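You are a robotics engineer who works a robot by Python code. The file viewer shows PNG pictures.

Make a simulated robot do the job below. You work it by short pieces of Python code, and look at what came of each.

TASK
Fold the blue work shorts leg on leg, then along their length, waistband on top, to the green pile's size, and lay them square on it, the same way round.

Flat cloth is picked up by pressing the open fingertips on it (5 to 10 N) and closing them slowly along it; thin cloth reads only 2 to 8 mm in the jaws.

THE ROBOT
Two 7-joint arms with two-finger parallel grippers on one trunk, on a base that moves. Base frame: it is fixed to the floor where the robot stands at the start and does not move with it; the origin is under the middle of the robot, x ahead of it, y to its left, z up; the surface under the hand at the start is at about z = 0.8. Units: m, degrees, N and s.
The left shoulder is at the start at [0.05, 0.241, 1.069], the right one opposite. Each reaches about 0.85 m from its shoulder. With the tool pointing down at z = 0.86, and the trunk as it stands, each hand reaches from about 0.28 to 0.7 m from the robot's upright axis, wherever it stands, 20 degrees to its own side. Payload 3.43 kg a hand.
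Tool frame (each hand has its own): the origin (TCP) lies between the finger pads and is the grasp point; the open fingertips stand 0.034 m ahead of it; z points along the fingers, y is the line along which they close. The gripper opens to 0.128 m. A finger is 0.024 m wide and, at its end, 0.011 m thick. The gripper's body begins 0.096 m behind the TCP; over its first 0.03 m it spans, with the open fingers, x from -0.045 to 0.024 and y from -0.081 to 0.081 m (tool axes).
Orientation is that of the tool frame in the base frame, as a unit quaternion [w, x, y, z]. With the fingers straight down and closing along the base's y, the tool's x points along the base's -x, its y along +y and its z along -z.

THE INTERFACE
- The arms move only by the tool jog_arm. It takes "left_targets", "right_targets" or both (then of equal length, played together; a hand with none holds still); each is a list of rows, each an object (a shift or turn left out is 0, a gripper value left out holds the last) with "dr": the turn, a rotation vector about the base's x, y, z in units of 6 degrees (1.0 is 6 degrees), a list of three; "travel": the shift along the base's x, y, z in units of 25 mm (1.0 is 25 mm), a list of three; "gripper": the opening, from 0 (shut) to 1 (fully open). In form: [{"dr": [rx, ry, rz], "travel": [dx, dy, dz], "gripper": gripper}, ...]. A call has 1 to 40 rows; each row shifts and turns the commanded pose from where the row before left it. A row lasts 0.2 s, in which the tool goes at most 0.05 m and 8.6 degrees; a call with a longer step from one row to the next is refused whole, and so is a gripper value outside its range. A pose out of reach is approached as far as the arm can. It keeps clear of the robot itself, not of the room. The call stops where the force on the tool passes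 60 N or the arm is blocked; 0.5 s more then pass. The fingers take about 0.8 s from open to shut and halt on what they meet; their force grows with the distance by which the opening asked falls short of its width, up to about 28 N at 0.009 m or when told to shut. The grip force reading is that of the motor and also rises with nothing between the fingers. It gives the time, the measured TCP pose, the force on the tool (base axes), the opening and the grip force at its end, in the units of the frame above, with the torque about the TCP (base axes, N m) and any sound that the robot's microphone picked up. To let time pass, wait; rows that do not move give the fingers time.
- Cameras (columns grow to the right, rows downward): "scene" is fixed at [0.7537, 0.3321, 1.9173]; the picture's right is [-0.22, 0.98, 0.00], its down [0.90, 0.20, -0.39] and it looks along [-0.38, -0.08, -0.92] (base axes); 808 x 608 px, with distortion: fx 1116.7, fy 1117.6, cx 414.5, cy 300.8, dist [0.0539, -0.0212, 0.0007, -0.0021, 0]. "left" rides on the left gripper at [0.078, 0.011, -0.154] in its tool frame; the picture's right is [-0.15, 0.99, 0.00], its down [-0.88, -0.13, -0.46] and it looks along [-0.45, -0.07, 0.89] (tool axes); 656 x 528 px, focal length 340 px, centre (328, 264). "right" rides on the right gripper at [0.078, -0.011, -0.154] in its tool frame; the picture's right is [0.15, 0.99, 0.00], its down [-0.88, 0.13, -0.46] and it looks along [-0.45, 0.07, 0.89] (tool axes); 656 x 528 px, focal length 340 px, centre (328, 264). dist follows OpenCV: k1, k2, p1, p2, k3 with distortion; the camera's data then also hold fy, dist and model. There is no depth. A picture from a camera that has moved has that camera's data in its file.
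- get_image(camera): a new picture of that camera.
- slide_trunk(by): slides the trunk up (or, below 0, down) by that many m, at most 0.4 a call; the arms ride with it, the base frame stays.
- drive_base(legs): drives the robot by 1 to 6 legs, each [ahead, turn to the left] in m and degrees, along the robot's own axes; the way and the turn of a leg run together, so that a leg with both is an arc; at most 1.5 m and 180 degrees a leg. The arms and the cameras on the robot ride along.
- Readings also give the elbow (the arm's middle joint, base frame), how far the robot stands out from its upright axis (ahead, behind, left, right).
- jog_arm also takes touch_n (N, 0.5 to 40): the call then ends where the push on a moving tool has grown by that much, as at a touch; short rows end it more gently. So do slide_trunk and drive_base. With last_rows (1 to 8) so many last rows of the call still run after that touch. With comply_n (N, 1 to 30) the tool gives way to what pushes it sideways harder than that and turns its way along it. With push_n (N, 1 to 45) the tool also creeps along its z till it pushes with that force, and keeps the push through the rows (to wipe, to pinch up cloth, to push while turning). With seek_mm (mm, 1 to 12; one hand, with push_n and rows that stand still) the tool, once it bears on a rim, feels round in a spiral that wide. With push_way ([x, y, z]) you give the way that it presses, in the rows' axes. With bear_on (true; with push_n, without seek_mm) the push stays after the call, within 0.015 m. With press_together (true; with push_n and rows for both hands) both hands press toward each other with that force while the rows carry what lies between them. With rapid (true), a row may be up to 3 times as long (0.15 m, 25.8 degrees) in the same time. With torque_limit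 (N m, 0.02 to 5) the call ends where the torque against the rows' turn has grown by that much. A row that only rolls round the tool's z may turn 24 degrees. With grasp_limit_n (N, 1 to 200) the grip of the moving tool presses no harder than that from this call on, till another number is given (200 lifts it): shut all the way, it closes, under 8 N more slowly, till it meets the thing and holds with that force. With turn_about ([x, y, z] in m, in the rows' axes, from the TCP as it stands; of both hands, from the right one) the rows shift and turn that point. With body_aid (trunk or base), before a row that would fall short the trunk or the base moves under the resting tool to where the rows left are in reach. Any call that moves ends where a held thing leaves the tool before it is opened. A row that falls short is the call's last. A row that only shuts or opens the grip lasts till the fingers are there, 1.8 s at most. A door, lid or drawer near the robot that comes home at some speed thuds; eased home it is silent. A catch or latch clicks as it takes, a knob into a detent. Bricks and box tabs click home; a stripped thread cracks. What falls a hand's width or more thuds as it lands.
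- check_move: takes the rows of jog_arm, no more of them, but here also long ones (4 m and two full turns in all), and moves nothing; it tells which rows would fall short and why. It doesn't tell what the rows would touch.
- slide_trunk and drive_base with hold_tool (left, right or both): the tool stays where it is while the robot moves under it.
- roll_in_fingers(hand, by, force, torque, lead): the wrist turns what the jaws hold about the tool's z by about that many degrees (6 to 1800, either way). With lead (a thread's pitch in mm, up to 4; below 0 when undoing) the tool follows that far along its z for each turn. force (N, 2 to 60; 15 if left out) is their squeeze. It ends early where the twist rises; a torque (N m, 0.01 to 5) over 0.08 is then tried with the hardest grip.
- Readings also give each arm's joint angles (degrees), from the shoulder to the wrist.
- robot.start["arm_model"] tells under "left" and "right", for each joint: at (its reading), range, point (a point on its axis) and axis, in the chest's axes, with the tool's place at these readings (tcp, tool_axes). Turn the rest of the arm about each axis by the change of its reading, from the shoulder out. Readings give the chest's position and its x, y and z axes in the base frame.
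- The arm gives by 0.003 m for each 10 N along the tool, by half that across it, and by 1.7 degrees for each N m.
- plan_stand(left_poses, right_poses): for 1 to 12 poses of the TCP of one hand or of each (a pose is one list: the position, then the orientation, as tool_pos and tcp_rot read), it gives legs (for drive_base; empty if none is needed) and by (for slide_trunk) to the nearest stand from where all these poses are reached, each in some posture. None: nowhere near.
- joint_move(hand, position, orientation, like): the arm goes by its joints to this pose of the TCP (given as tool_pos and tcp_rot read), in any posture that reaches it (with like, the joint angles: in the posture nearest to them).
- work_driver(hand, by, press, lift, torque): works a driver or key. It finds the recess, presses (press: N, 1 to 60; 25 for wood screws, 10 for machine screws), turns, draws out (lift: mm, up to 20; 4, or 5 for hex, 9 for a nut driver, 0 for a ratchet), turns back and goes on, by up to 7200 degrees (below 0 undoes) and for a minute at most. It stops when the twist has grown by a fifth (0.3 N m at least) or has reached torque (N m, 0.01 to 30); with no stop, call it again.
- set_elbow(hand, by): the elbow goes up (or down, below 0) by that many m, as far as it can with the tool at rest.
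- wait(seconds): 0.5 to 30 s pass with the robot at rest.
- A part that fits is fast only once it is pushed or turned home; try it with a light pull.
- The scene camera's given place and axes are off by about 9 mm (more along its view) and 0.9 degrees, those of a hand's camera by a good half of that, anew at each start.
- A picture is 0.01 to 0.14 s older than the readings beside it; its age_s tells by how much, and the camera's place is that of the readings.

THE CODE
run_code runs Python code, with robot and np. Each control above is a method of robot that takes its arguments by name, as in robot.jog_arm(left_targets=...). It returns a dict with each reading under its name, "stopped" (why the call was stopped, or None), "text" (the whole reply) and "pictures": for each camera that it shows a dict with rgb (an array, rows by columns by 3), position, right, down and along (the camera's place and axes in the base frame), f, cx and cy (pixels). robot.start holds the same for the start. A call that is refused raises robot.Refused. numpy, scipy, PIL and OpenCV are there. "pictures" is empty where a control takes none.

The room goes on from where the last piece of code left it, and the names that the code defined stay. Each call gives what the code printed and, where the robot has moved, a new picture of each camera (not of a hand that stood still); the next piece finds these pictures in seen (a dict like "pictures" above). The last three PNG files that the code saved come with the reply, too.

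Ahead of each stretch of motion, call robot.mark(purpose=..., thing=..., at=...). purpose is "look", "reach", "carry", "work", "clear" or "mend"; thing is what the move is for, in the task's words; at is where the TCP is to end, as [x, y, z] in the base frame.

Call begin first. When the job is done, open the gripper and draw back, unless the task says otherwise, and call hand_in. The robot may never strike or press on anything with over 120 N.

Request:
begin()

```text
The code runs in /workdir/runs/start0.
t: 0.0
left_tool_pos: [0.267, 0.4014, 1.1231]
left_tcp_rot: [0.001, -0.001, 1.0, 0.0]
left_force: [0.0, 0.0, 0.0]
left_torque: [0.0, 0.0, 0.0]
left_width: 0.128
left_gripper_force: 0.1
left_joint angles: [23.0, 136.3, 1.8, 106.9, 140.5, -101.5, 13.2]
left_elbow: [-0.02, 0.455, 1.284]
right_tool_pos: [0.367, 0.0665, 1.1093]
right_tcp_rot: [-0.001, 0.0, 1.0, 0.002]
right_force: [0.0, 0.0, 0.0]
right_torque: [0.0, 0.0, 0.0]
right_width: 0.128
right_gripper_force: 0.0
right_joint angles: [135.2, -1.6, -95.9, 70.7, -44.8, 98.3, -106.6]
right_elbow: [0.269, -0.212, 1.287]
trunk travel left (down, up): [-0.24, 0.161]
robot x, y, heading: [-0.0005, 0.0017, -0.0]
stands out: [0.41, 0.28, 0.52, 0.29]
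chest position: [-0.0, 0.0, 1.0692]
chest axes: [[1.0, 0.0, 0.0], [0.0, 1.0, 0.0], [0.0, 0.0, 1.0]]
at 0 s; pictures: scene, right, left
```

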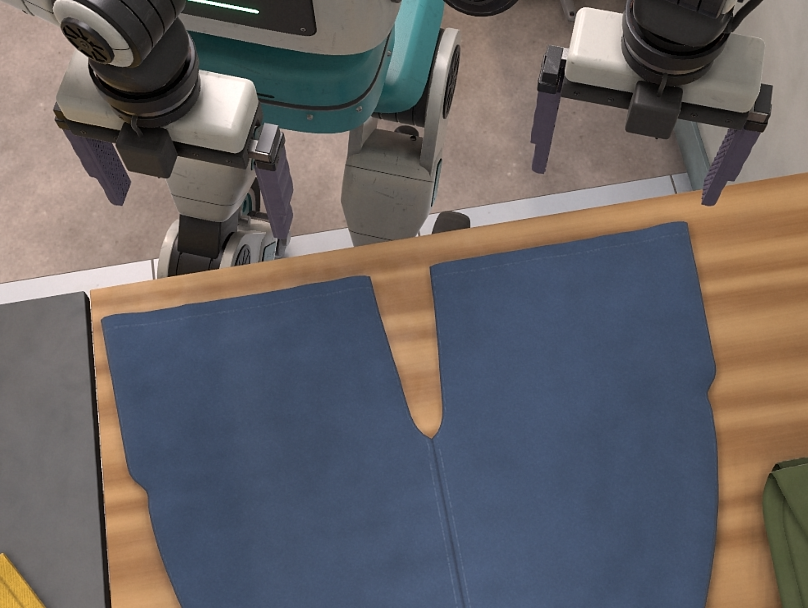

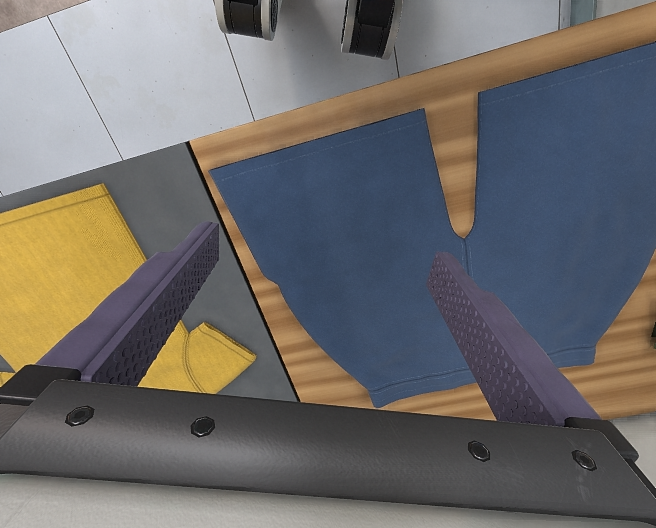

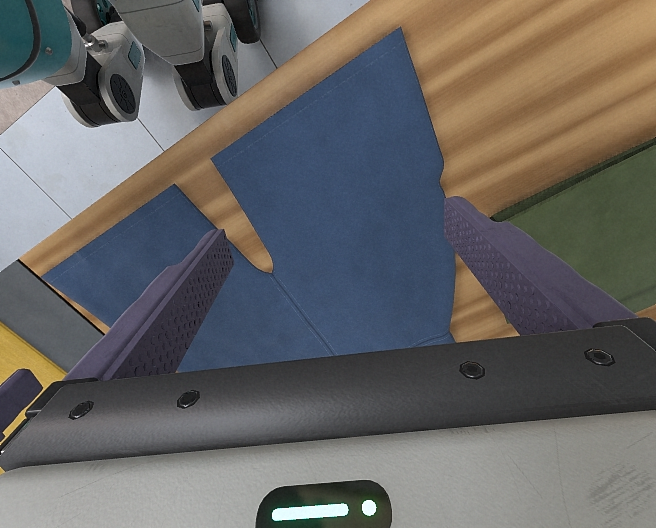

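```python
import numpy as np, cv2, json
from PIL import Image
s=robot.start
print(s.keys())
for k,v in s['pictures'].items():
    print(k,{a:(b if a!='rgb' else b.shape) for a,b in v.items()})
print(s['arm_model'])
print(s['text'])
import os; print(os.listdir('.'))
for k,v in s['pictures'].items():
    Image.fromarray(v['rgb']).resize((v['rgb'].shape[1]*2,v['rgb'].shape[0]*2),Image.LANCZOS).save(f'st_{k}.png')
```

```text
dict_keys(['stopped', 'text', 't', 'left_tool_pos', 'left_tcp_rot', 'left_force', 'left_torque', 'left_width', 'left_gripper_force', 'left_joint angles', 'left_elbow', 'right_tool_pos', 'right_tcp_rot', 'right_force', 'right_torque', 'right_width', 'right_gripper_force', 'right_joint angles', 'right_elbow', 'trunk travel left (down, up)', 'robot x, y, heading', 'stands out', 'chest position', 'chest axes', 'pictures', 'arm_model'])
scene {'position': array([0.7537, 0.3321, 1.9173]), 'right': array([-0.2191,  0.9757,  0.    ]), 'down': array([ 0.9002,  0.2021, -0.3857]), 'along': array([-0.3764, -0.0845, -0.9226]), 'f': 1116.7, 'cx': 414.5, 'cy': 300.8, 'fy': 1117.6, 'dist': array([ 0.0539, -0.0212,  0.0007, -0.0021,  0.    ]), 'model': 'radial', 'age_s': 0.038, 'rgb': (608, 808, 3)}
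right {'position': array([0.2892, 0.054 , 1.2615]), 'right': array([-0.1459,  0.9893,  0.0035]), 'down': array([0.8805, 0.1282, 0.4562]), 'along': array([ 0.451 ,  0.0697, -0.8898]), 'f': 339.8, 'cx': 328.0, 'cy': 264.0, 'age_s': 0.029, 'rgb': (528, 656, 3)}
left {'position': array([0.1899, 0.4124, 1.2764]), 'right': array([0.1455, 0.9894, 0.0021]), 'down': array([ 0.879 , -0.1303,  0.4588]), 'along': array([ 0.4541, -0.0648, -0.8885]), 'f': 339.8, 'cx': 328.0, 'cy': 264.0, 'age_s': 0.028, 'rgb': (528, 656, 3)}
{'left': {'at': [23.05, 136.32, 1.81, 106.86, 140.46, -101.47, 13.19], 'range': [[-66.0, 170.0], [-23.0, 147.0], [-147.0, 147.0], [2.0, 144.0], [-164.0, 164.0], [-115.0, 115.0], [-172.0, 172.0]], 'point': [[0.05, 0.1768, 0.0], [0.05, 0.2412, 0.0], [0.0237, 0.3054, 0.0619], [-0.0196, 0.4548, 0.2145], [0.0719, 0.4465, 0.2489], [0.2665, 0.4012, 0.2899], [0.2667, 0.4012, 0.2349]], 'axis': [[0.0, -1.0, 0.0], [0.9202, 0.0, 0.3915], [0.2832, -0.6906, -0.6655], [0.2994, 0.7229, -0.6227], [-0.9541, 0.2222, -0.2007], [-0.2266, -0.974, -0.0011], [-0.0021, -0.0007, 1.0]], 'slides': [False, False, False, False, False, False, False], 'tcp': [0.267, 0.4014, 0.0539], 'tool_axes': [[-1.0, -0.0016, -0.0021], [-0.0016, 1.0, 0.0007], [0.0021, 0.0007, -1.0]]}, 'right': {'at': [135.2, -1.63, -95.91, 70.68, -44.83, 98.34, -106.62], 'range': [[-66.0, 170.0], [-23.0, 147.0], [-147.0, 147.0], [2.0, 144.0], [-164.0, 164.0], [-115.0, 115.0], [-172.0, 172.0]], 'point': [[0.05, -0.1767, 0.0], [0.05, -0.2411, 0.0], [0.1155, -0.2385, 0.066], [0.2694, -0.2124, 0.218], [0.3095, -0.1275, 0.2461], [0.3673, 0.0658, 0.2762], [0.3672, 0.066, 0.2212]], 'axis': [[0.0, -1.0, 0.0], [0.7096, 0.0, -0.7047], [0.7044, 0.0284, 0.7093], [-0.7078, 0.103, 0.6988], [0.2832, 0.9477, 0.1472], [-0.9582, 0.286, 0.0022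], [-0.0015, 0.0026, -1.0]], 'slides': [False, False, False, False, False, False, False], 'tcp': [0.367, 0.0664, 0.0402], 'tool_axes': [[-1.0, 0.0, 0.0015], [0.0, 1.0, 0.0026], [-0.0015, 0.0026, -1.0]]}}
t: 0.0
left_tool_pos: [0.267, 0.4014, 1.1231]
left_tcp_rot: [0.001, -0.001, 1.0, 0.0]
left_force: [0.0, 0.0, 0.0]
left_torque: [0.0, 0.0, 0.0]
left_width: 0.128
left_gripper_force: 0.1
left_joint angles: [23.0, 136.3, 1.8, 106.9, 140.5, -101.5, 13.2]
left_elbow: [-0.02, 0.455, 1.284]
right_tool_pos: [0.367, 0.0665, 1.1093]
right_tcp_rot: [-0.001, 0.0, 1.0, 0.002]
right_force: [0.0, 0.0, 0.0]
right_torque: [0.0, 0.0, 0.0]
right_width: 0.128
right_gripper_force: 0.0
right_joint angles: [135.2, -1.6, -95.9, 70.7, -44.8, 98.3, -106.6]
right_elbow: [0.269, -0.212, 1.287]
trunk travel left (down, up): [-0.24, 0.161]
robot x, y, heading: [-0.0005, 0.0017, -0.0]
stands out: [0.41, 0.28, 0.52, 0.29]
chest position: [-0.0, 0.0, 1.0692]
chest axes: [[1.0, 0.0, 0.0], [0.0, 1.0, 0.0], [0.0, 0.0, 1.0]]
['now.json', '.link', '.new', '.mark', '.shown', 'printed.txt', 'pics']
at 0 s; pictures: st_scene.png, st_right.png, st_left.png
```

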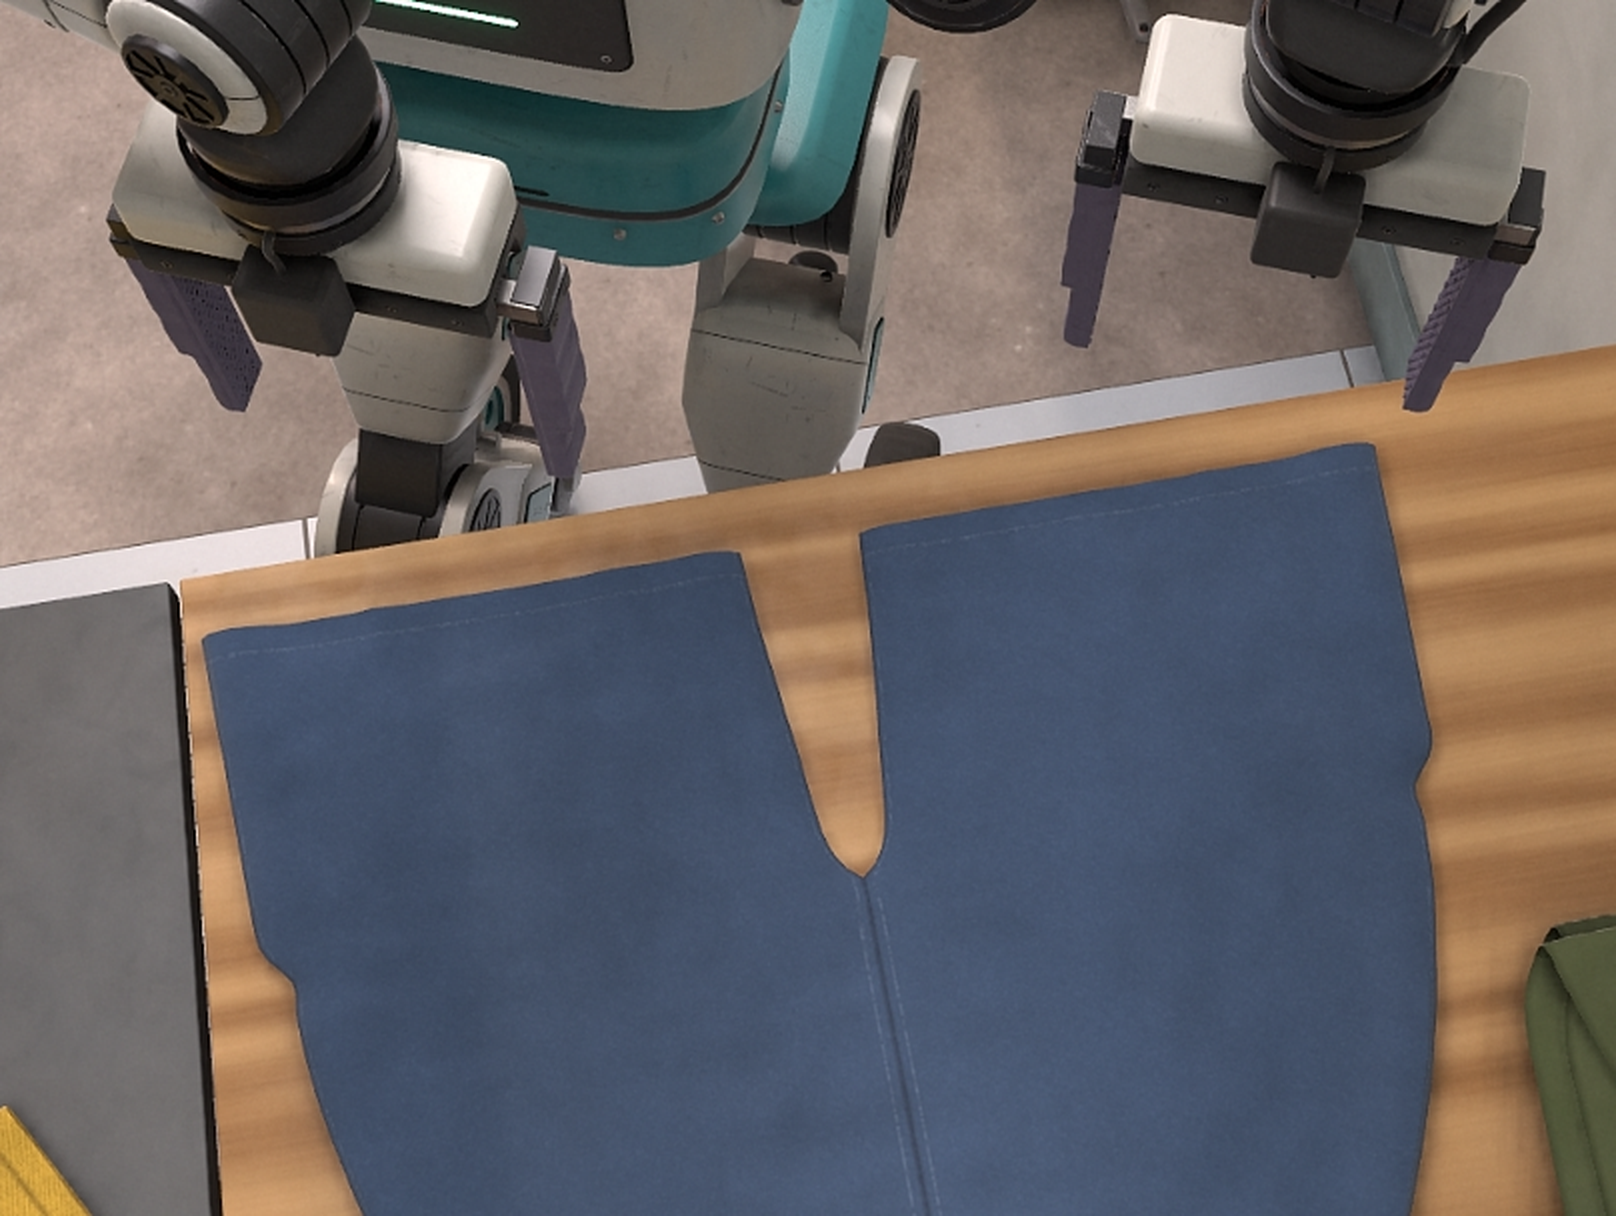

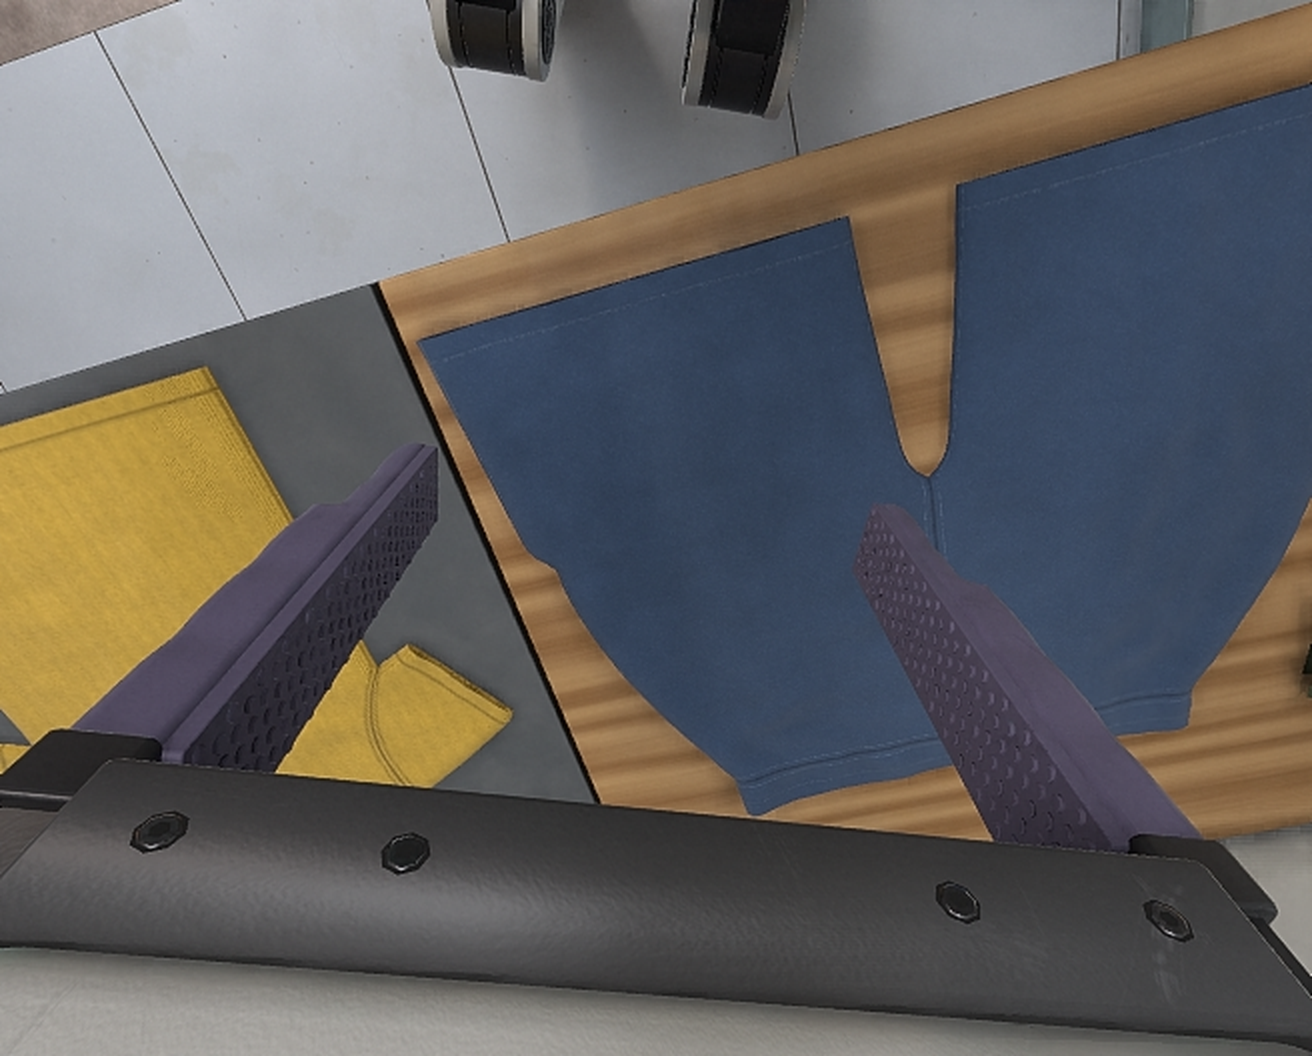

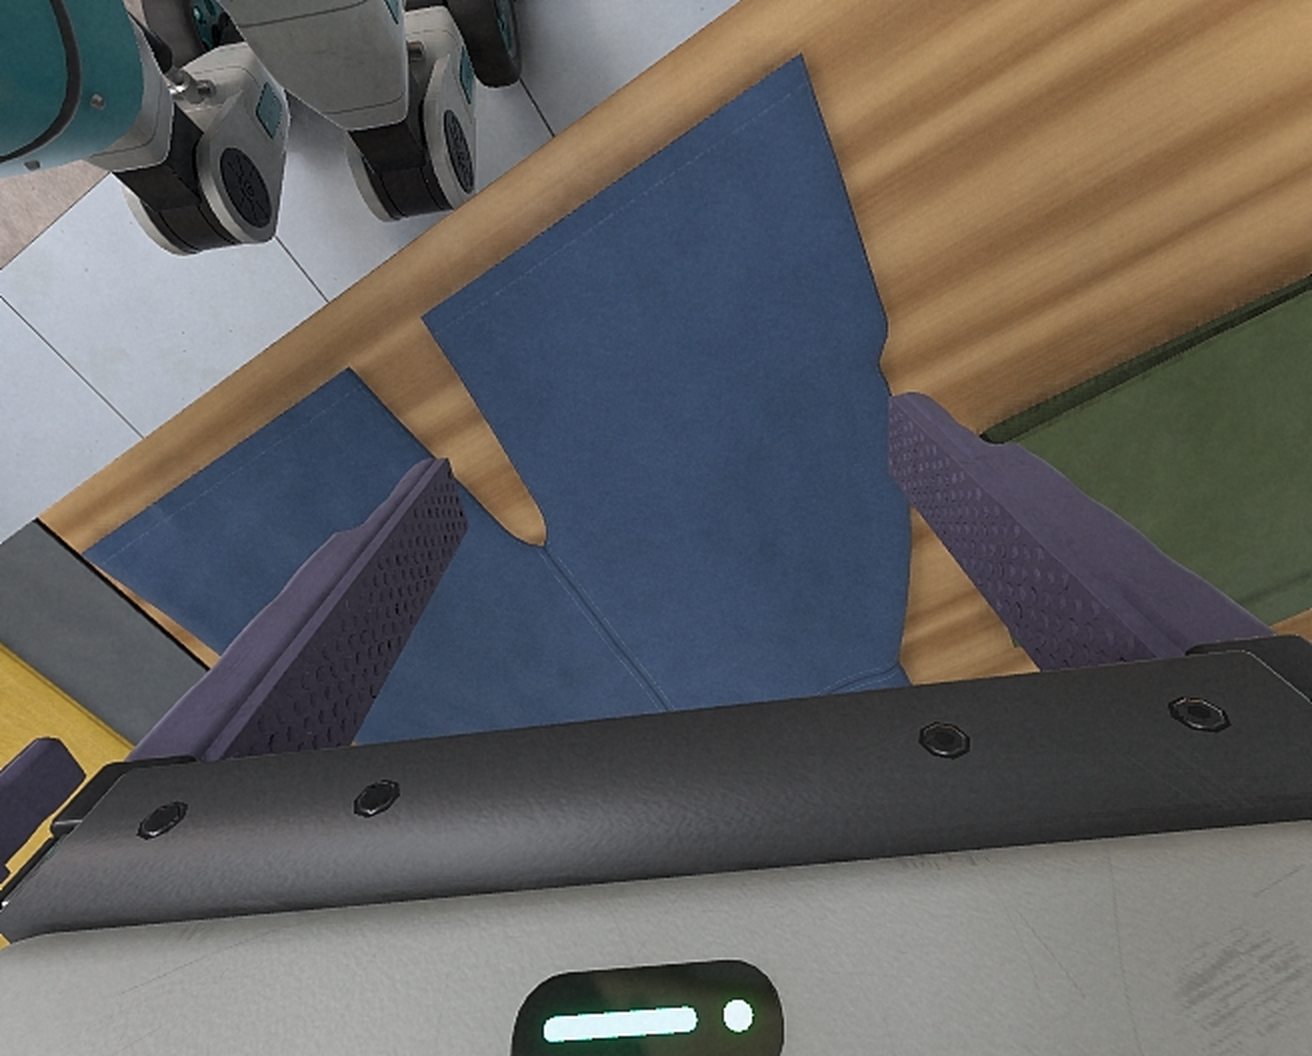

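```python
from scipy.spatial.transform import Rotation as Rot
P0=dict(robot.start['pictures'])
def camR(c): return np.array([c['right'],c['down'],c['along']],float)
def Kmat(c): return np.array([[c['f'],0,c['cx']],[0,c.get('fy',c['f']),c['cy']],[0,0,1.]])
def ray(c,uv):
    uv=np.array(uv,float).reshape(-1,1,2)
    n=cv2.undistortPoints(uv,Kmat(c),np.array(c.get('dist',np.zeros(5)),float)).reshape(-1,2)
    d=np.c_[n,np.ones(len(n))]@camR(c)
    return d/np.linalg.norm(d,axis=1,keepdims=True)
def bp(c,uv,z):
    d=ray(c,uv); p=np.array(c['position'])
    return p+d*((z-p[2])/d[:,2:3])
def proj(c,X):
    X=np.array(X,float).reshape(-1,3)
    q=(X-np.array(c['position']))@camR(c).T
    x=q[:,0]/q[:,2]; y=q[:,1]/q[:,2]
    k1,k2,p1,p2,k3=c.get('dist',np.zeros(5))
    r2=x*x+y*y; g=1+k1*r2+k2*r2*r2+k3*r2**3
    xd=x*g+2*p1*x*y+p2*(r2+2*x*x); yd=y*g+p1*(r2+2*y*y)+2*p2*x*y
    uv=np.c_[c['f']*xd+c['cx'],c.get('fy',c['f'])*yd+c['cy']]
    uv[q[:,2]<=0.01]=-1e4
    return uv
def tri(obs):
    A=np.zeros((3,3));b=np.zeros(3)
    for c,uv in obs:
        d=ray(c,uv)[0];M=np.eye(3)-np.outer(d,d);A+=M;b+=M@np.array(c['position'])
    X=np.linalg.solve(A,b)
    return X,[np.round(proj(c,X)[0]-uv,1) for c,uv in obs]
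def ortho(c,z,xr=(0.1,1.0),yr=(-0.3,1.0),res=0.001,grid=True,name=None):
    # picture: up = +x, left = +y
    xs=np.arange(xr[1],xr[0],-res); ys=np.arange(yr[1],yr[0],-res)
    Y,X=np.meshgrid(ys,xs)
    uv=proj(c,np.c_[X.ravel(),Y.ravel(),np.full(X.size,z)]).reshape(X.shape+(2,)).astype(np.float32)
    im=cv2.remap(np.ascontiguousarray(c['rgb']),uv[...,0],uv[...,1],cv2.INTER_CUBIC)
    if grid:
        ov=im.copy()
        for x in np.arange(np.ceil(xr[0]*20)/20,xr[1],0.05):
            r=int(round((xr[1]-x)/res)); cv2.line(ov,(0,r),(im.shape[1],r),(255,255,255),1)
        for y in np.arange(np.ceil(yr[0]*20)/20,yr[1],0.05):
            r=int(round((yr[1]-y)/res)); cv2.line(ov,(r,0),(r,im.shape[0]),(255,255,255),1)
        im=cv2.addWeighted(ov,0.25,im,0.75,0)
        for x in np.arange(np.ceil(xr[0]*20)/20,xr[1],0.05):
            r=int(round((xr[1]-x)/res)); cv2.putText(im,f'{x:.2f}',(2,r-2),0,0.4,(255,255,0),1)
        for y in np.arange(np.ceil(yr[0]*20)/20,yr[1],0.05):
            r=int(round((yr[1]-y)/res)); cv2.putText(im,f'{y:.2f}',(r+2,12),0,0.4,(255,255,0),1)
    if name: Image.fromarray(im).save(name)
    return im
S,Rr,L=P0['scene'],P0['right'],P0['left']
pts={'hemR_out':((203/2,636/2),(419/2,341/2),(81/2,555/2)),
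'hemR_in':((740/2,552/2),(849/2,216/2),(349/2,368/2)),
'hemL_in':((860/2,533/2),(957/2,184/2),(422/2,317/2)),
'crotch':((863/2,877/2),(929/2,476/2),(542/2,546/2)),
'hemL_out':((1375/2,444/2),None,(802/2,54/2)),
'tablecorner':((181/2,580/2),(379/2,282/2),(39/2,518/2)),
'notchL':((1416/2,790/2),None,(880/2,362/2)),
'notchR':((295/2,985/2),(557/2,570/2),None),
'waistL':(None,(1188/2,728/2),None),
'waistR':(None,(752/2,814/2),None),
'wbL':(None,(1192/2,690/2),(899/2,663/2)),
}
for k,v in pts.items():
    obs=[(c,np.array(u)-0.25) for c,u in zip((S,Rr,L),v) if u is not None]
    if len(obs)>1:
        X,e=tri(obs); print(k,np.round(X,4),e)
    print('    ',k,[np.round(bp(c,u,0.80)[0][:2],3) for c,u in obs])
for k in P0: ortho(P0[k],0.8,name=f'o_{k}.png')
```

```text
hemR_out [ 0.396  -0.0877  0.8025] [array([2.9, 4.8]), array([-0.9, -7.8]), array([-1.5,  4.7])]
     hemR_out [array([ 0.391, -0.093]), array([ 0.407, -0.087]), array([ 0.389, -0.083])]
hemR_in [0.2824 0.1773 0.7958] [array([1.2, 4.1]), array([ 1.9, -7.7]), array([-0.7,  4.1])]
     hemR_in [array([0.28 , 0.175]), array([0.291, 0.176]), array([0.276, 0.182])]
hemL_in [0.2558 0.2389 0.7939] [array([1.2, 3.9]), array([ 2.6, -7.6]), array([-0.7,  3.9])]
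     hemL_in [array([0.254, 0.237]), array([0.265, 0.236]), array([0.25 , 0.244])]
crotch [0.4445 0.2819 0.7967] [array([1.3, 1.8]), array([ 0.6, -5.1]), array([-0.3,  4. ])]
     crotch [array([0.444, 0.28 ]), array([0.451, 0.282]), array([0.436, 0.285])]
hemL_out [0.1396 0.5055 0.8029] [array([ 0.2, -0.1]), array([-0.1, -0. ])]
     hemL_out [array([0.138, 0.506]), array([0.139, 0.506])]
tablecorner [ 0.3641 -0.1157  0.7901] [array([1.7, 5.2]), array([-0.2, -8.3]), array([-1.6,  4.5])]
     tablecorner [array([ 0.362, -0.116]), array([ 0.373, -0.112]), array([ 0.354, -0.098])]
notchL [0.3298 0.5548 0.7882] [array([ 0.4, -0.1]), array([-0.2,  0. ])]
     notchL [array([0.334, 0.552]), array([0.326, 0.552])]
notchR [0.5626 0.0181 0.814 ] [array([ 1. , -0.1]), array([-0.6,  0.2])]
     notchR [array([0.56 , 0.013]), array([0.571, 0.018])]
     waistL [array([0.654, 0.594])]
     waistR [array([0.819, 0.228])]
wbL [0.6064 0.5723 0.7978] [array([-0.9, -3.7]), array([1.3, 3.5])]
     wbL [array([0.612, 0.575]), array([0.596, 0.569])]
at 0 s; pictures: o_scene.png, o_right.png, o_left.png
```

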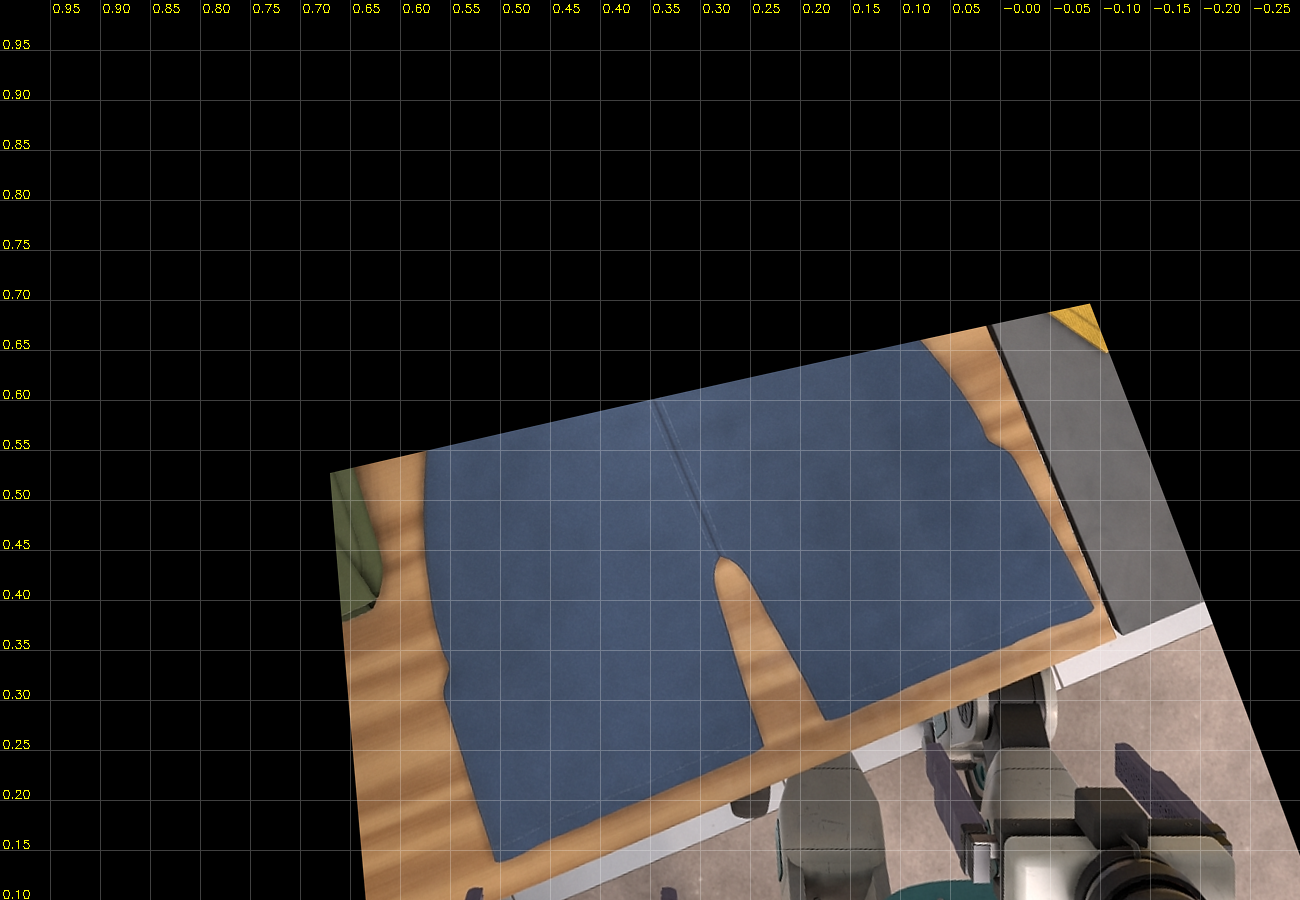

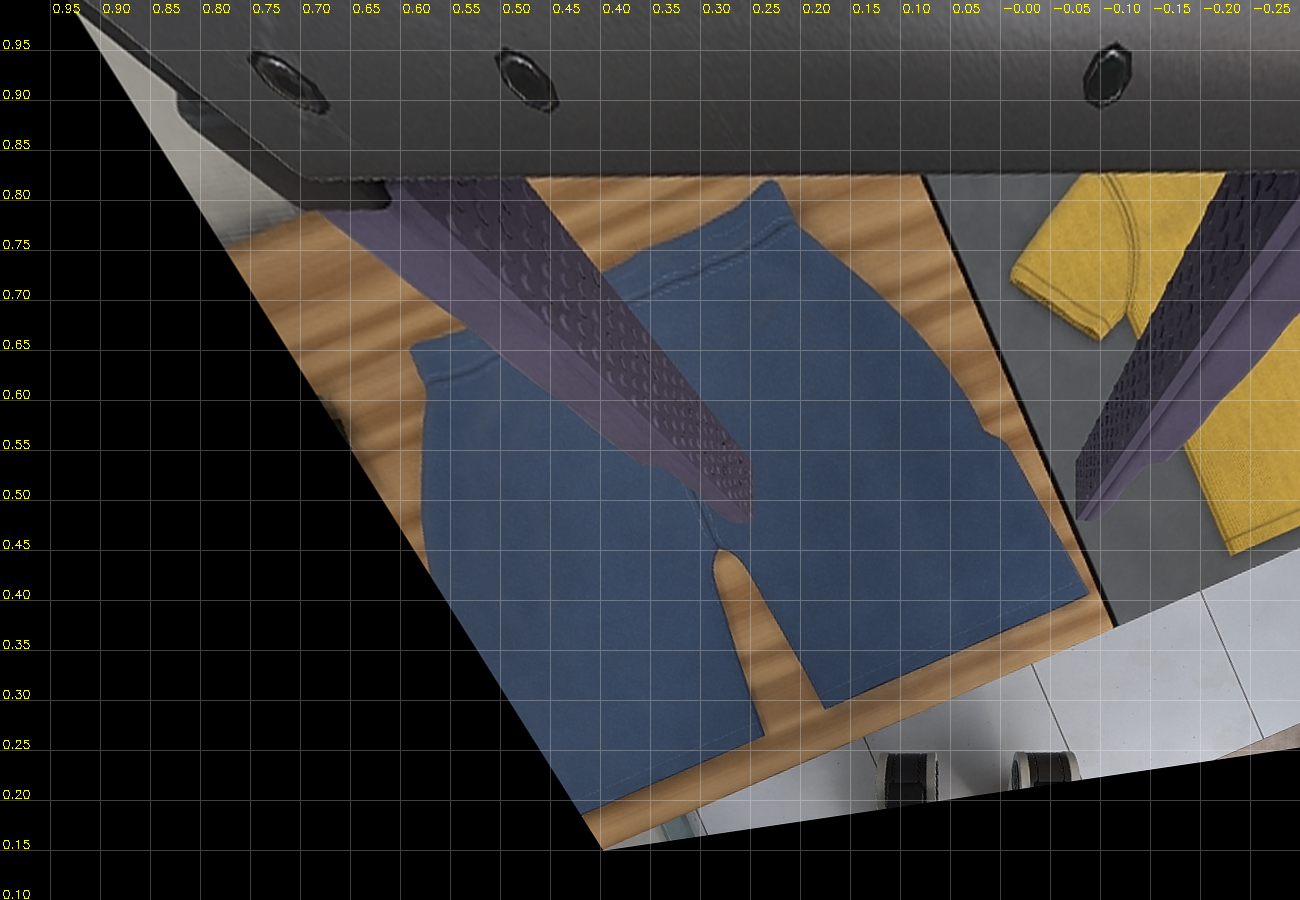

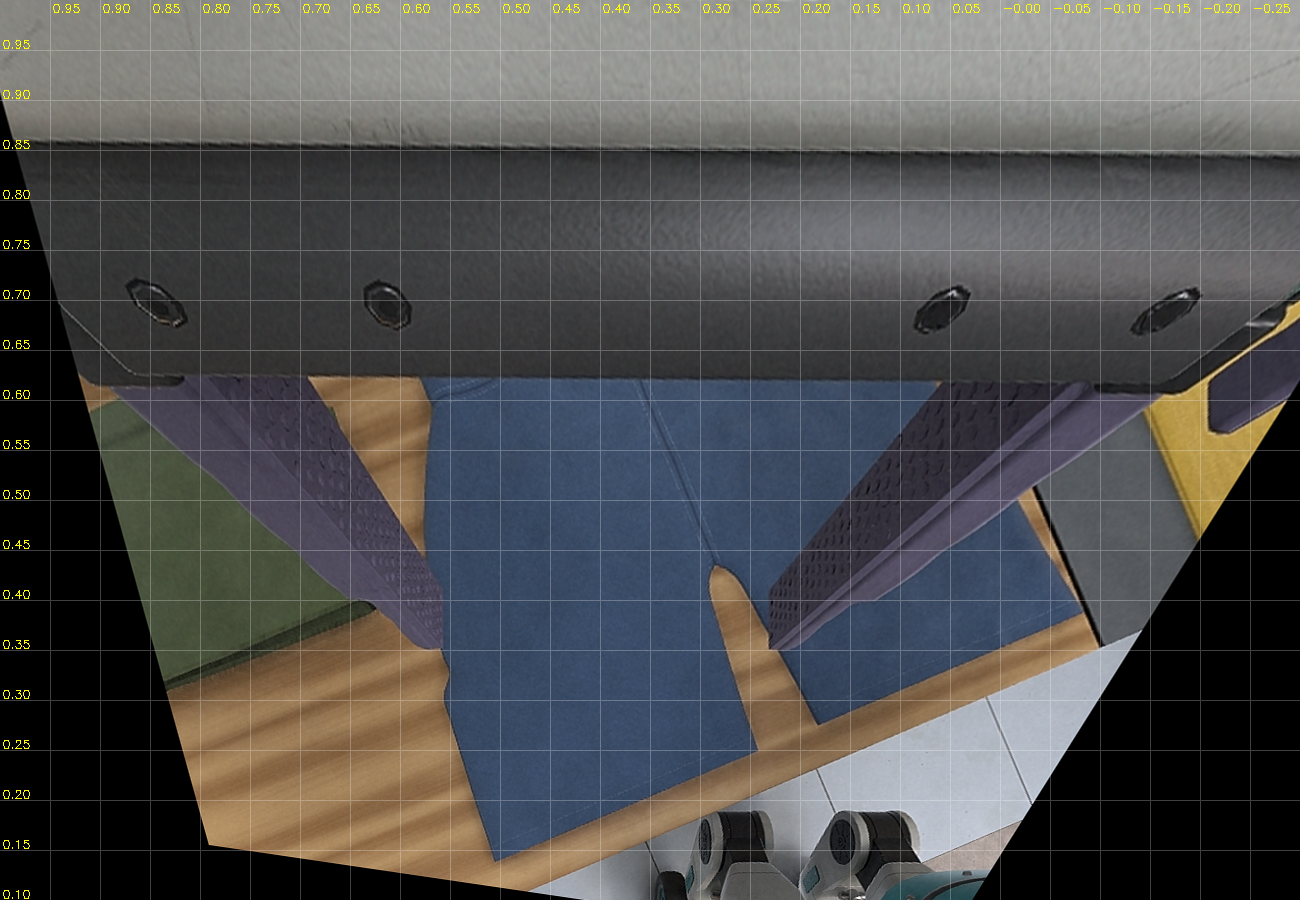

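```python
import time
TH=np.radians(23.0)
U=np.array([np.cos(TH),np.sin(TH),0]);V=np.array([-np.sin(TH),np.cos(TH),0]);Z=np.array([0,0,1.])
TB=np.array([U,V,Z])
def toT(p): return np.array(p,float)@TB.T
def toB(p): return np.array(p,float)@TB
def orthoT(c,z,ur=(0.2,1.0),vr=(-0.35,0.95),res=0.001,grid=True,name=None):
    c2=dict(c)
    for k in('position','right','down','along'): c2[k]=toT(c[k])
    return ortho(c2,z,ur,vr,res,grid,name)
for n,c,uv,z in [('skirt S1',S,(690,185),0),('skirt S2',S,(677,125),0),('skirt top S',S,(700,130),0.1),('skirt R',Rr,(559,27),0),('skirt R',Rr,(559,2),0),('far edge',Rr,(620,418),0.8),('far edge',Rr,(655,413),0.8),
   ('front',S,(91,290),0.8),('front',S,(807,172),0.8),('pile',S,(775,462),0.83),('pile',L,(492,218),0.83),('pile',L,(655,145),0.83),('pilefar',L,(640,312),0.83),('wheel',Rr,(246,38),0.1),('wheel',Rr,(366,58),0.1)]:
    print(n,np.round(toT(bp(c,uv,z)[0]),3))
orthoT(S,0.8,name='a.png')
im=Image.fromarray(L['rgb']).crop((470,110,656,340)).resize((186*5,230*5),Image.LANCZOS); im.save('b.png')
im=Image.fromarray(S['rgb']).crop((740,440,808,608)).resize((68*6,168*6),Image.LANCZOS); im.save('c.png')
```

```text
skirt S1 [-0.109  0.725  0.   ]
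skirt S2 [-0.243  0.736  0.   ]
skirt top S [-0.169  0.738  0.1  ]
skirt R [0.302 0.673 0.   ]
skirt R [0.237 0.67  0.   ]
far edge [0.999 0.355 0.8  ]
far edge [1.002 0.421 0.8  ]
front [ 0.289 -0.247  0.8  ]
front [0.288 0.561 0.8  ]
pile [0.61  0.413 0.83 ]
pile [0.59  0.417 0.83 ]
pile [0.604 0.624 0.83 ]
pilefar [0.867 0.567 0.83 ]
wheel [ 0.102 -0.253  0.1  ]
wheel [0.236 0.069 0.1  ]
at 0 s; pictures: a.png, b.png, c.png
```

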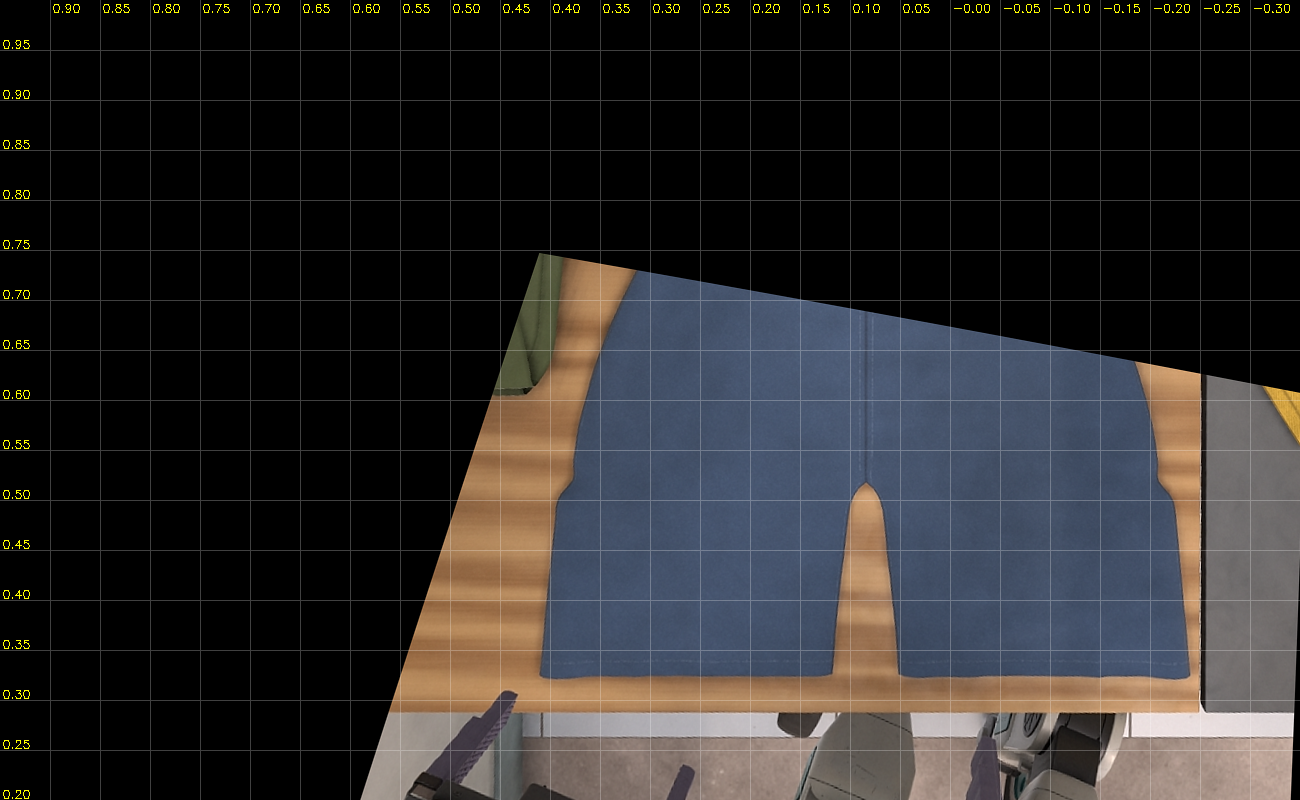

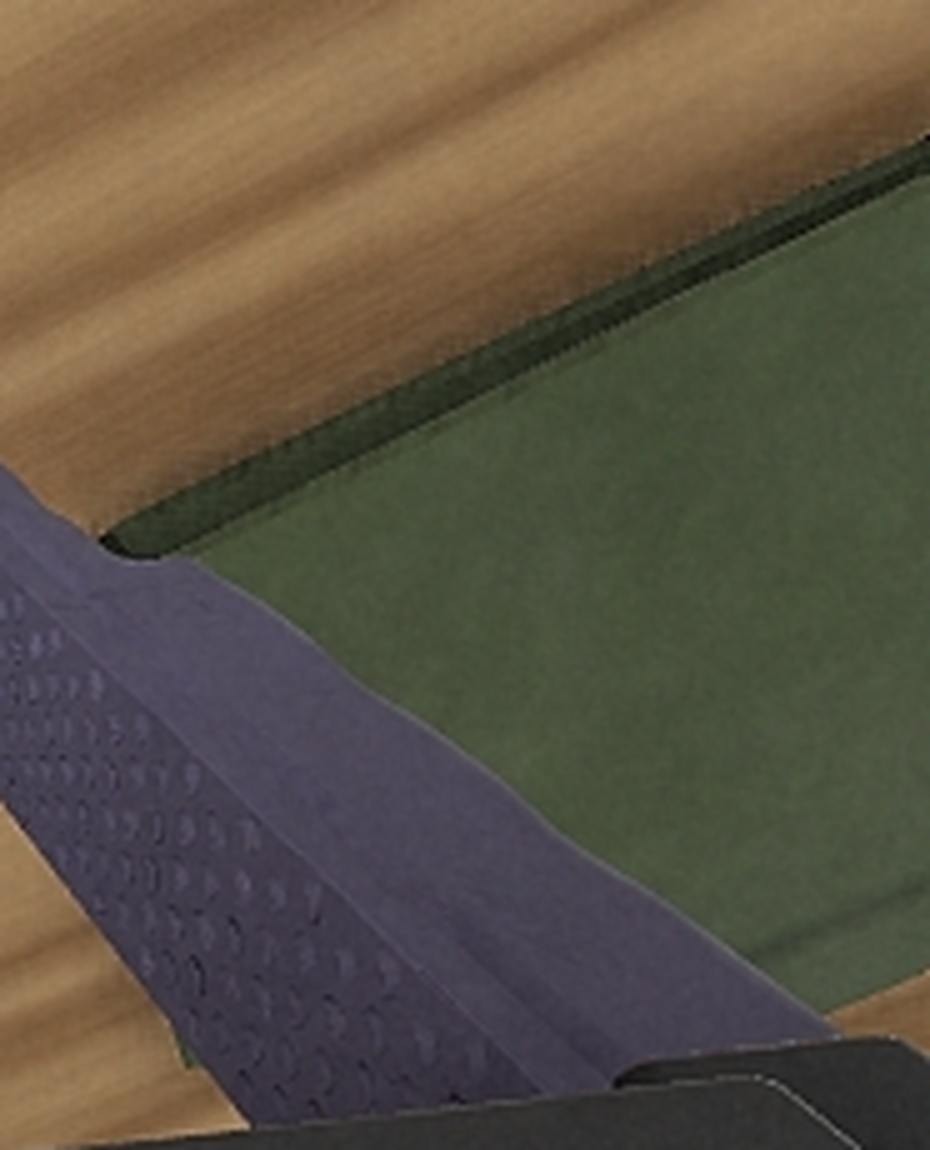

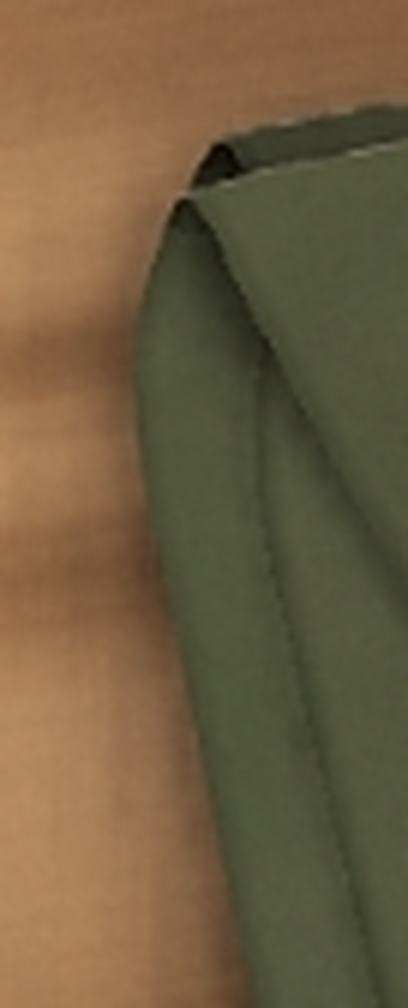

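```python
AM=robot.start['arm_model']
def rodr(a,t):
    K=np.array([[0,-a[2],a[1]],[a[2],0,-a[0]],[-a[1],a[0],0]]); return np.eye(3)+np.sin(t)*K+(1-np.cos(t))*K@K
MOD={}
for h in AM:
    m=AM[h]; ax=np.array(m['axis'],float); ax/=np.linalg.norm(ax,axis=1,keepdims=True)
    MOD[h]=dict(at=np.radians(m['at']),rng=np.radians(m['range']),pt=np.array(m['point']),ax=ax,tcp=np.array(m['tcp']),R=Rot.from_matrix(np.array(m['tool_axes']).T).as_matrix())
def fk(h,q):
    m=MOD[h]; R=np.eye(3); t=np.zeros(3); P=[];A=[]
    for i in range(7):
        p=R@m['pt'][i]+t; a=R@m['ax'][i]; P.append(p);A.append(a)
        Ri=rodr(a,q[i]-m['at'][i]); R=Ri@R; t=Ri@(t-p)+p
    return R@m['tcp']+t,R@m['R'],np.array(P),np.array(A)
def ik(h,p,Rd,q0,it=80,mg=np.radians(3)):
    m=MOD[h]; q=np.array(q0,float); lo=m['rng'][:,0]+mg; hi=m['rng'][:,1]-mg
    for _ in range(it):
        x,R,P,A=fk(h,q)
        e=np.r_[p-x,0.3*Rot.from_matrix(Rd@R.T).as_rotvec()]
        if np.linalg.norm(e)<2e-4: break
        J=np.r_[np.cross(A,x-P).T,0.3*A.T]
        free=np.ones(7,bool)
        for _ in range(3):
            Jf=J*free
            dq=Jf.T@np.linalg.solve(Jf@Jf.T+1e-4*np.eye(6),e)
            bad=((q<=lo)&(dq<0))|((q>=hi)&(dq>0))
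            if not bad.any(): break
            free&=~bad
        dq*=min(1,0.3/max(abs(dq).max(),1e-9)); q=np.clip(q+dq,lo,hi)
    return q,np.linalg.norm(e)
for h in MOD:
    x,R,P,A=fk(h,MOD[h]['at']); print(h,np.linalg.norm(P[3]-P[1]),np.linalg.norm(P[5]-P[3]),np.linalg.norm(x-P[5]))
print('knee disc',tri([(S,np.array([243.,257])),(L,np.array([123.,94]))]))
print('knee front R',tri([(Rr,np.array([246.,38])),(L,np.array([100.,122]))]))
print('knee front L',tri([(Rr,np.array([366.,56])),(L,np.array([203.,106]))]))
print('wheel',tri([(S,np.array([452.,222])),(L,np.array([246.,30]))]))
print('screw',tri([(S,np.array([359.5,108.5])),(L,np.array([49.,51]))]),tri([(S,np.array([309.5,117])),(L,np.array([16.,82]))]))
print('hip',tri([(S,np.array([413.,137])),(L,np.array([208.,26]))]))
r=robot.check_move(right_targets=[dict(travel=[0,(0.2-0.0665)/.025,(0.836-1.109)/.025])]); print(r['text'])
print(r.keys())
```

```text
left 0.3106112844054446 0.30068476848686565 0.23600061440597989
right 0.3106188178459251 0.3006108614138884 0.23600095338790475
knee disc (array([ 0.12675467, -0.06560274,  0.39609171]), [array([3.8, 5. ]), array([-4.6, -2. ])])
knee front R (array([ 0.19878858, -0.13503401,  0.39092623]), [array([ -1.4, -10.2]), array([5. , 7.5])])
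knee front L (array([0.19821455, 0.12562643, 0.40794685]), [array([ 0.1, -8.2]), array([3.3, 6.6])])
wheel (array([0.06468325, 0.25315261, 0.5181782 ]), [array([15.5,  9.5]), array([-14.1,  -2.9])])
screw (array([0.11103621, 0.12647235, 0.85606315]), [array([0.9, 1.8]), array([-2.7, -1.6])]) (array([0.13255983, 0.07468739, 0.85415017]), [array([0.8, 1.7]), array([-2.5, -1.3])])
hip (array([0.07627603, 0.21821841, 0.72426132]), [array([32. , 22.4]), array([-37.9,  -8.7])])
right hand would fall short: row 1 (row 1: the arm would meet the robot's body; short by 0.076 m and 0.0 degrees; no clear posture reaches the last pose from here; it does with the tool turned by [11.0, 11.0, 0.0] degrees about the base axes; with body_aid the robot looks for a place from which the rows are in reach)
dict_keys(['stopped', 'text', 'right hand would fall short', 'pictures'])
at 0 s; pictures: scene
```

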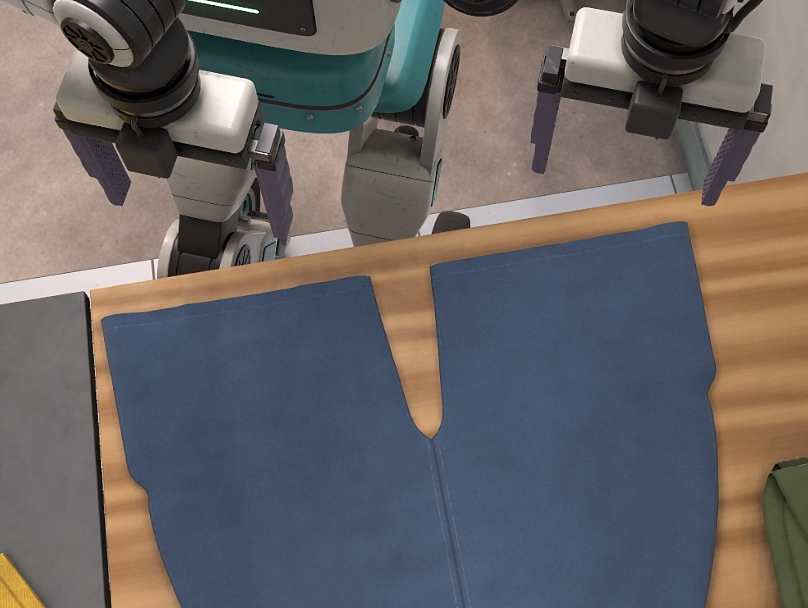

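```python
ST=dict(robot.start)
def q2R(q): return Rot.from_quat([q[1],q[2],q[3],q[0]]).as_matrix()
def R2q(R):
    q=Rot.from_matrix(R).as_quat(); return [q[3],q[0],q[1],q[2]]
RD=np.diag([-1.,1,-1])
def Rz(a): return Rot.from_euler('z',a,degrees=True).as_matrix()
def Ry(a): return Rot.from_euler('y',a,degrees=True).as_matrix()
def Rx(a): return Rot.from_euler('x',a,degrees=True).as_matrix()
def longrows(h,poses):
    p=np.array(ST[h+'_tool_pos']);R=q2R(ST[h+'_tcp_rot']);rows=[]
    for p2,R2 in poses:
        rows.append(dict(travel=list(map(float,(np.array(p2)-p)/0.025)),dr=list(map(float,np.degrees(Rot.from_matrix(R2@R.T).as_rotvec())/6))))
        p=np.array(p2);R=R2
    return rows
def chk(**kw):
    r=robot.check_move(**{h+'_targets':longrows(h,v) for h,v in kw.items()}); return r['text']
t0=time.time()
for dz in(0,0.15):
  for x in(0.28,0.36,0.44):
    for y in(0.05,0.12,0.2):
        print(dz,x,y,chk(right=[((x,y,0.834-dz),RD)])[:170])
print(time.time()-t0)
```

```text
0 0.28 0.05 every row is in reach
0 0.28 0.12 every row is in reach
0 0.28 0.2 right hand would fall short: row 1 (row 1: the arm would meet the robot's body; short by 0.078 m and 0.0 degrees; no clear posture reaches the last pose from here; it doe
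0 0.36 0.05 every row is in reach
0 0.36 0.12 every row is in reach
0 0.36 0.2 right hand would fall short: row 1 (row 1: the arm would meet the robot's body; short by 0.077 m and 0.0 degrees; no clear posture reaches the last pose from here; it doe
0 0.44 0.05 every row is in reach
0 0.44 0.12 every row is in reach
0 0.44 0.2 right hand would fall short: row 1 (row 1: the arm would meet the robot's body; short by 0.101 m and 0.0 degrees; no clear posture reaches the last pose from here; it doe
0.15 0.28 0.05 every row is in reach
0.15 0.28 0.12 every row is in reach
0.15 0.28 0.2 right hand would fall short: row 1 (row 1: the arm would meet the robot's body; short by 0.125 m and 0.0 degrees; no clear posture reaches the last pose from here; it doe
0.15 0.36 0.05 every row is in reach
0.15 0.36 0.12 every row is in reach
0.15 0.36 0.2 right hand would fall short: row 1 (row 1: the arm would meet the robot's body; short by 0.112 m and 0.0 degrees; no clear posture reaches the last pose from here; it doe
0.15 0.44 0.05 every row is in reach
0.15 0.44 0.12 every row is in reach
0.15 0.44 0.2 right hand would fall short: row 1 (row 1: the arm would meet the robot's body; short by 0.136 m and 0.0 degrees; no clear posture reaches the last pose from here; it doe
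1.59810471534729
at 0 s; pictures: scene
```

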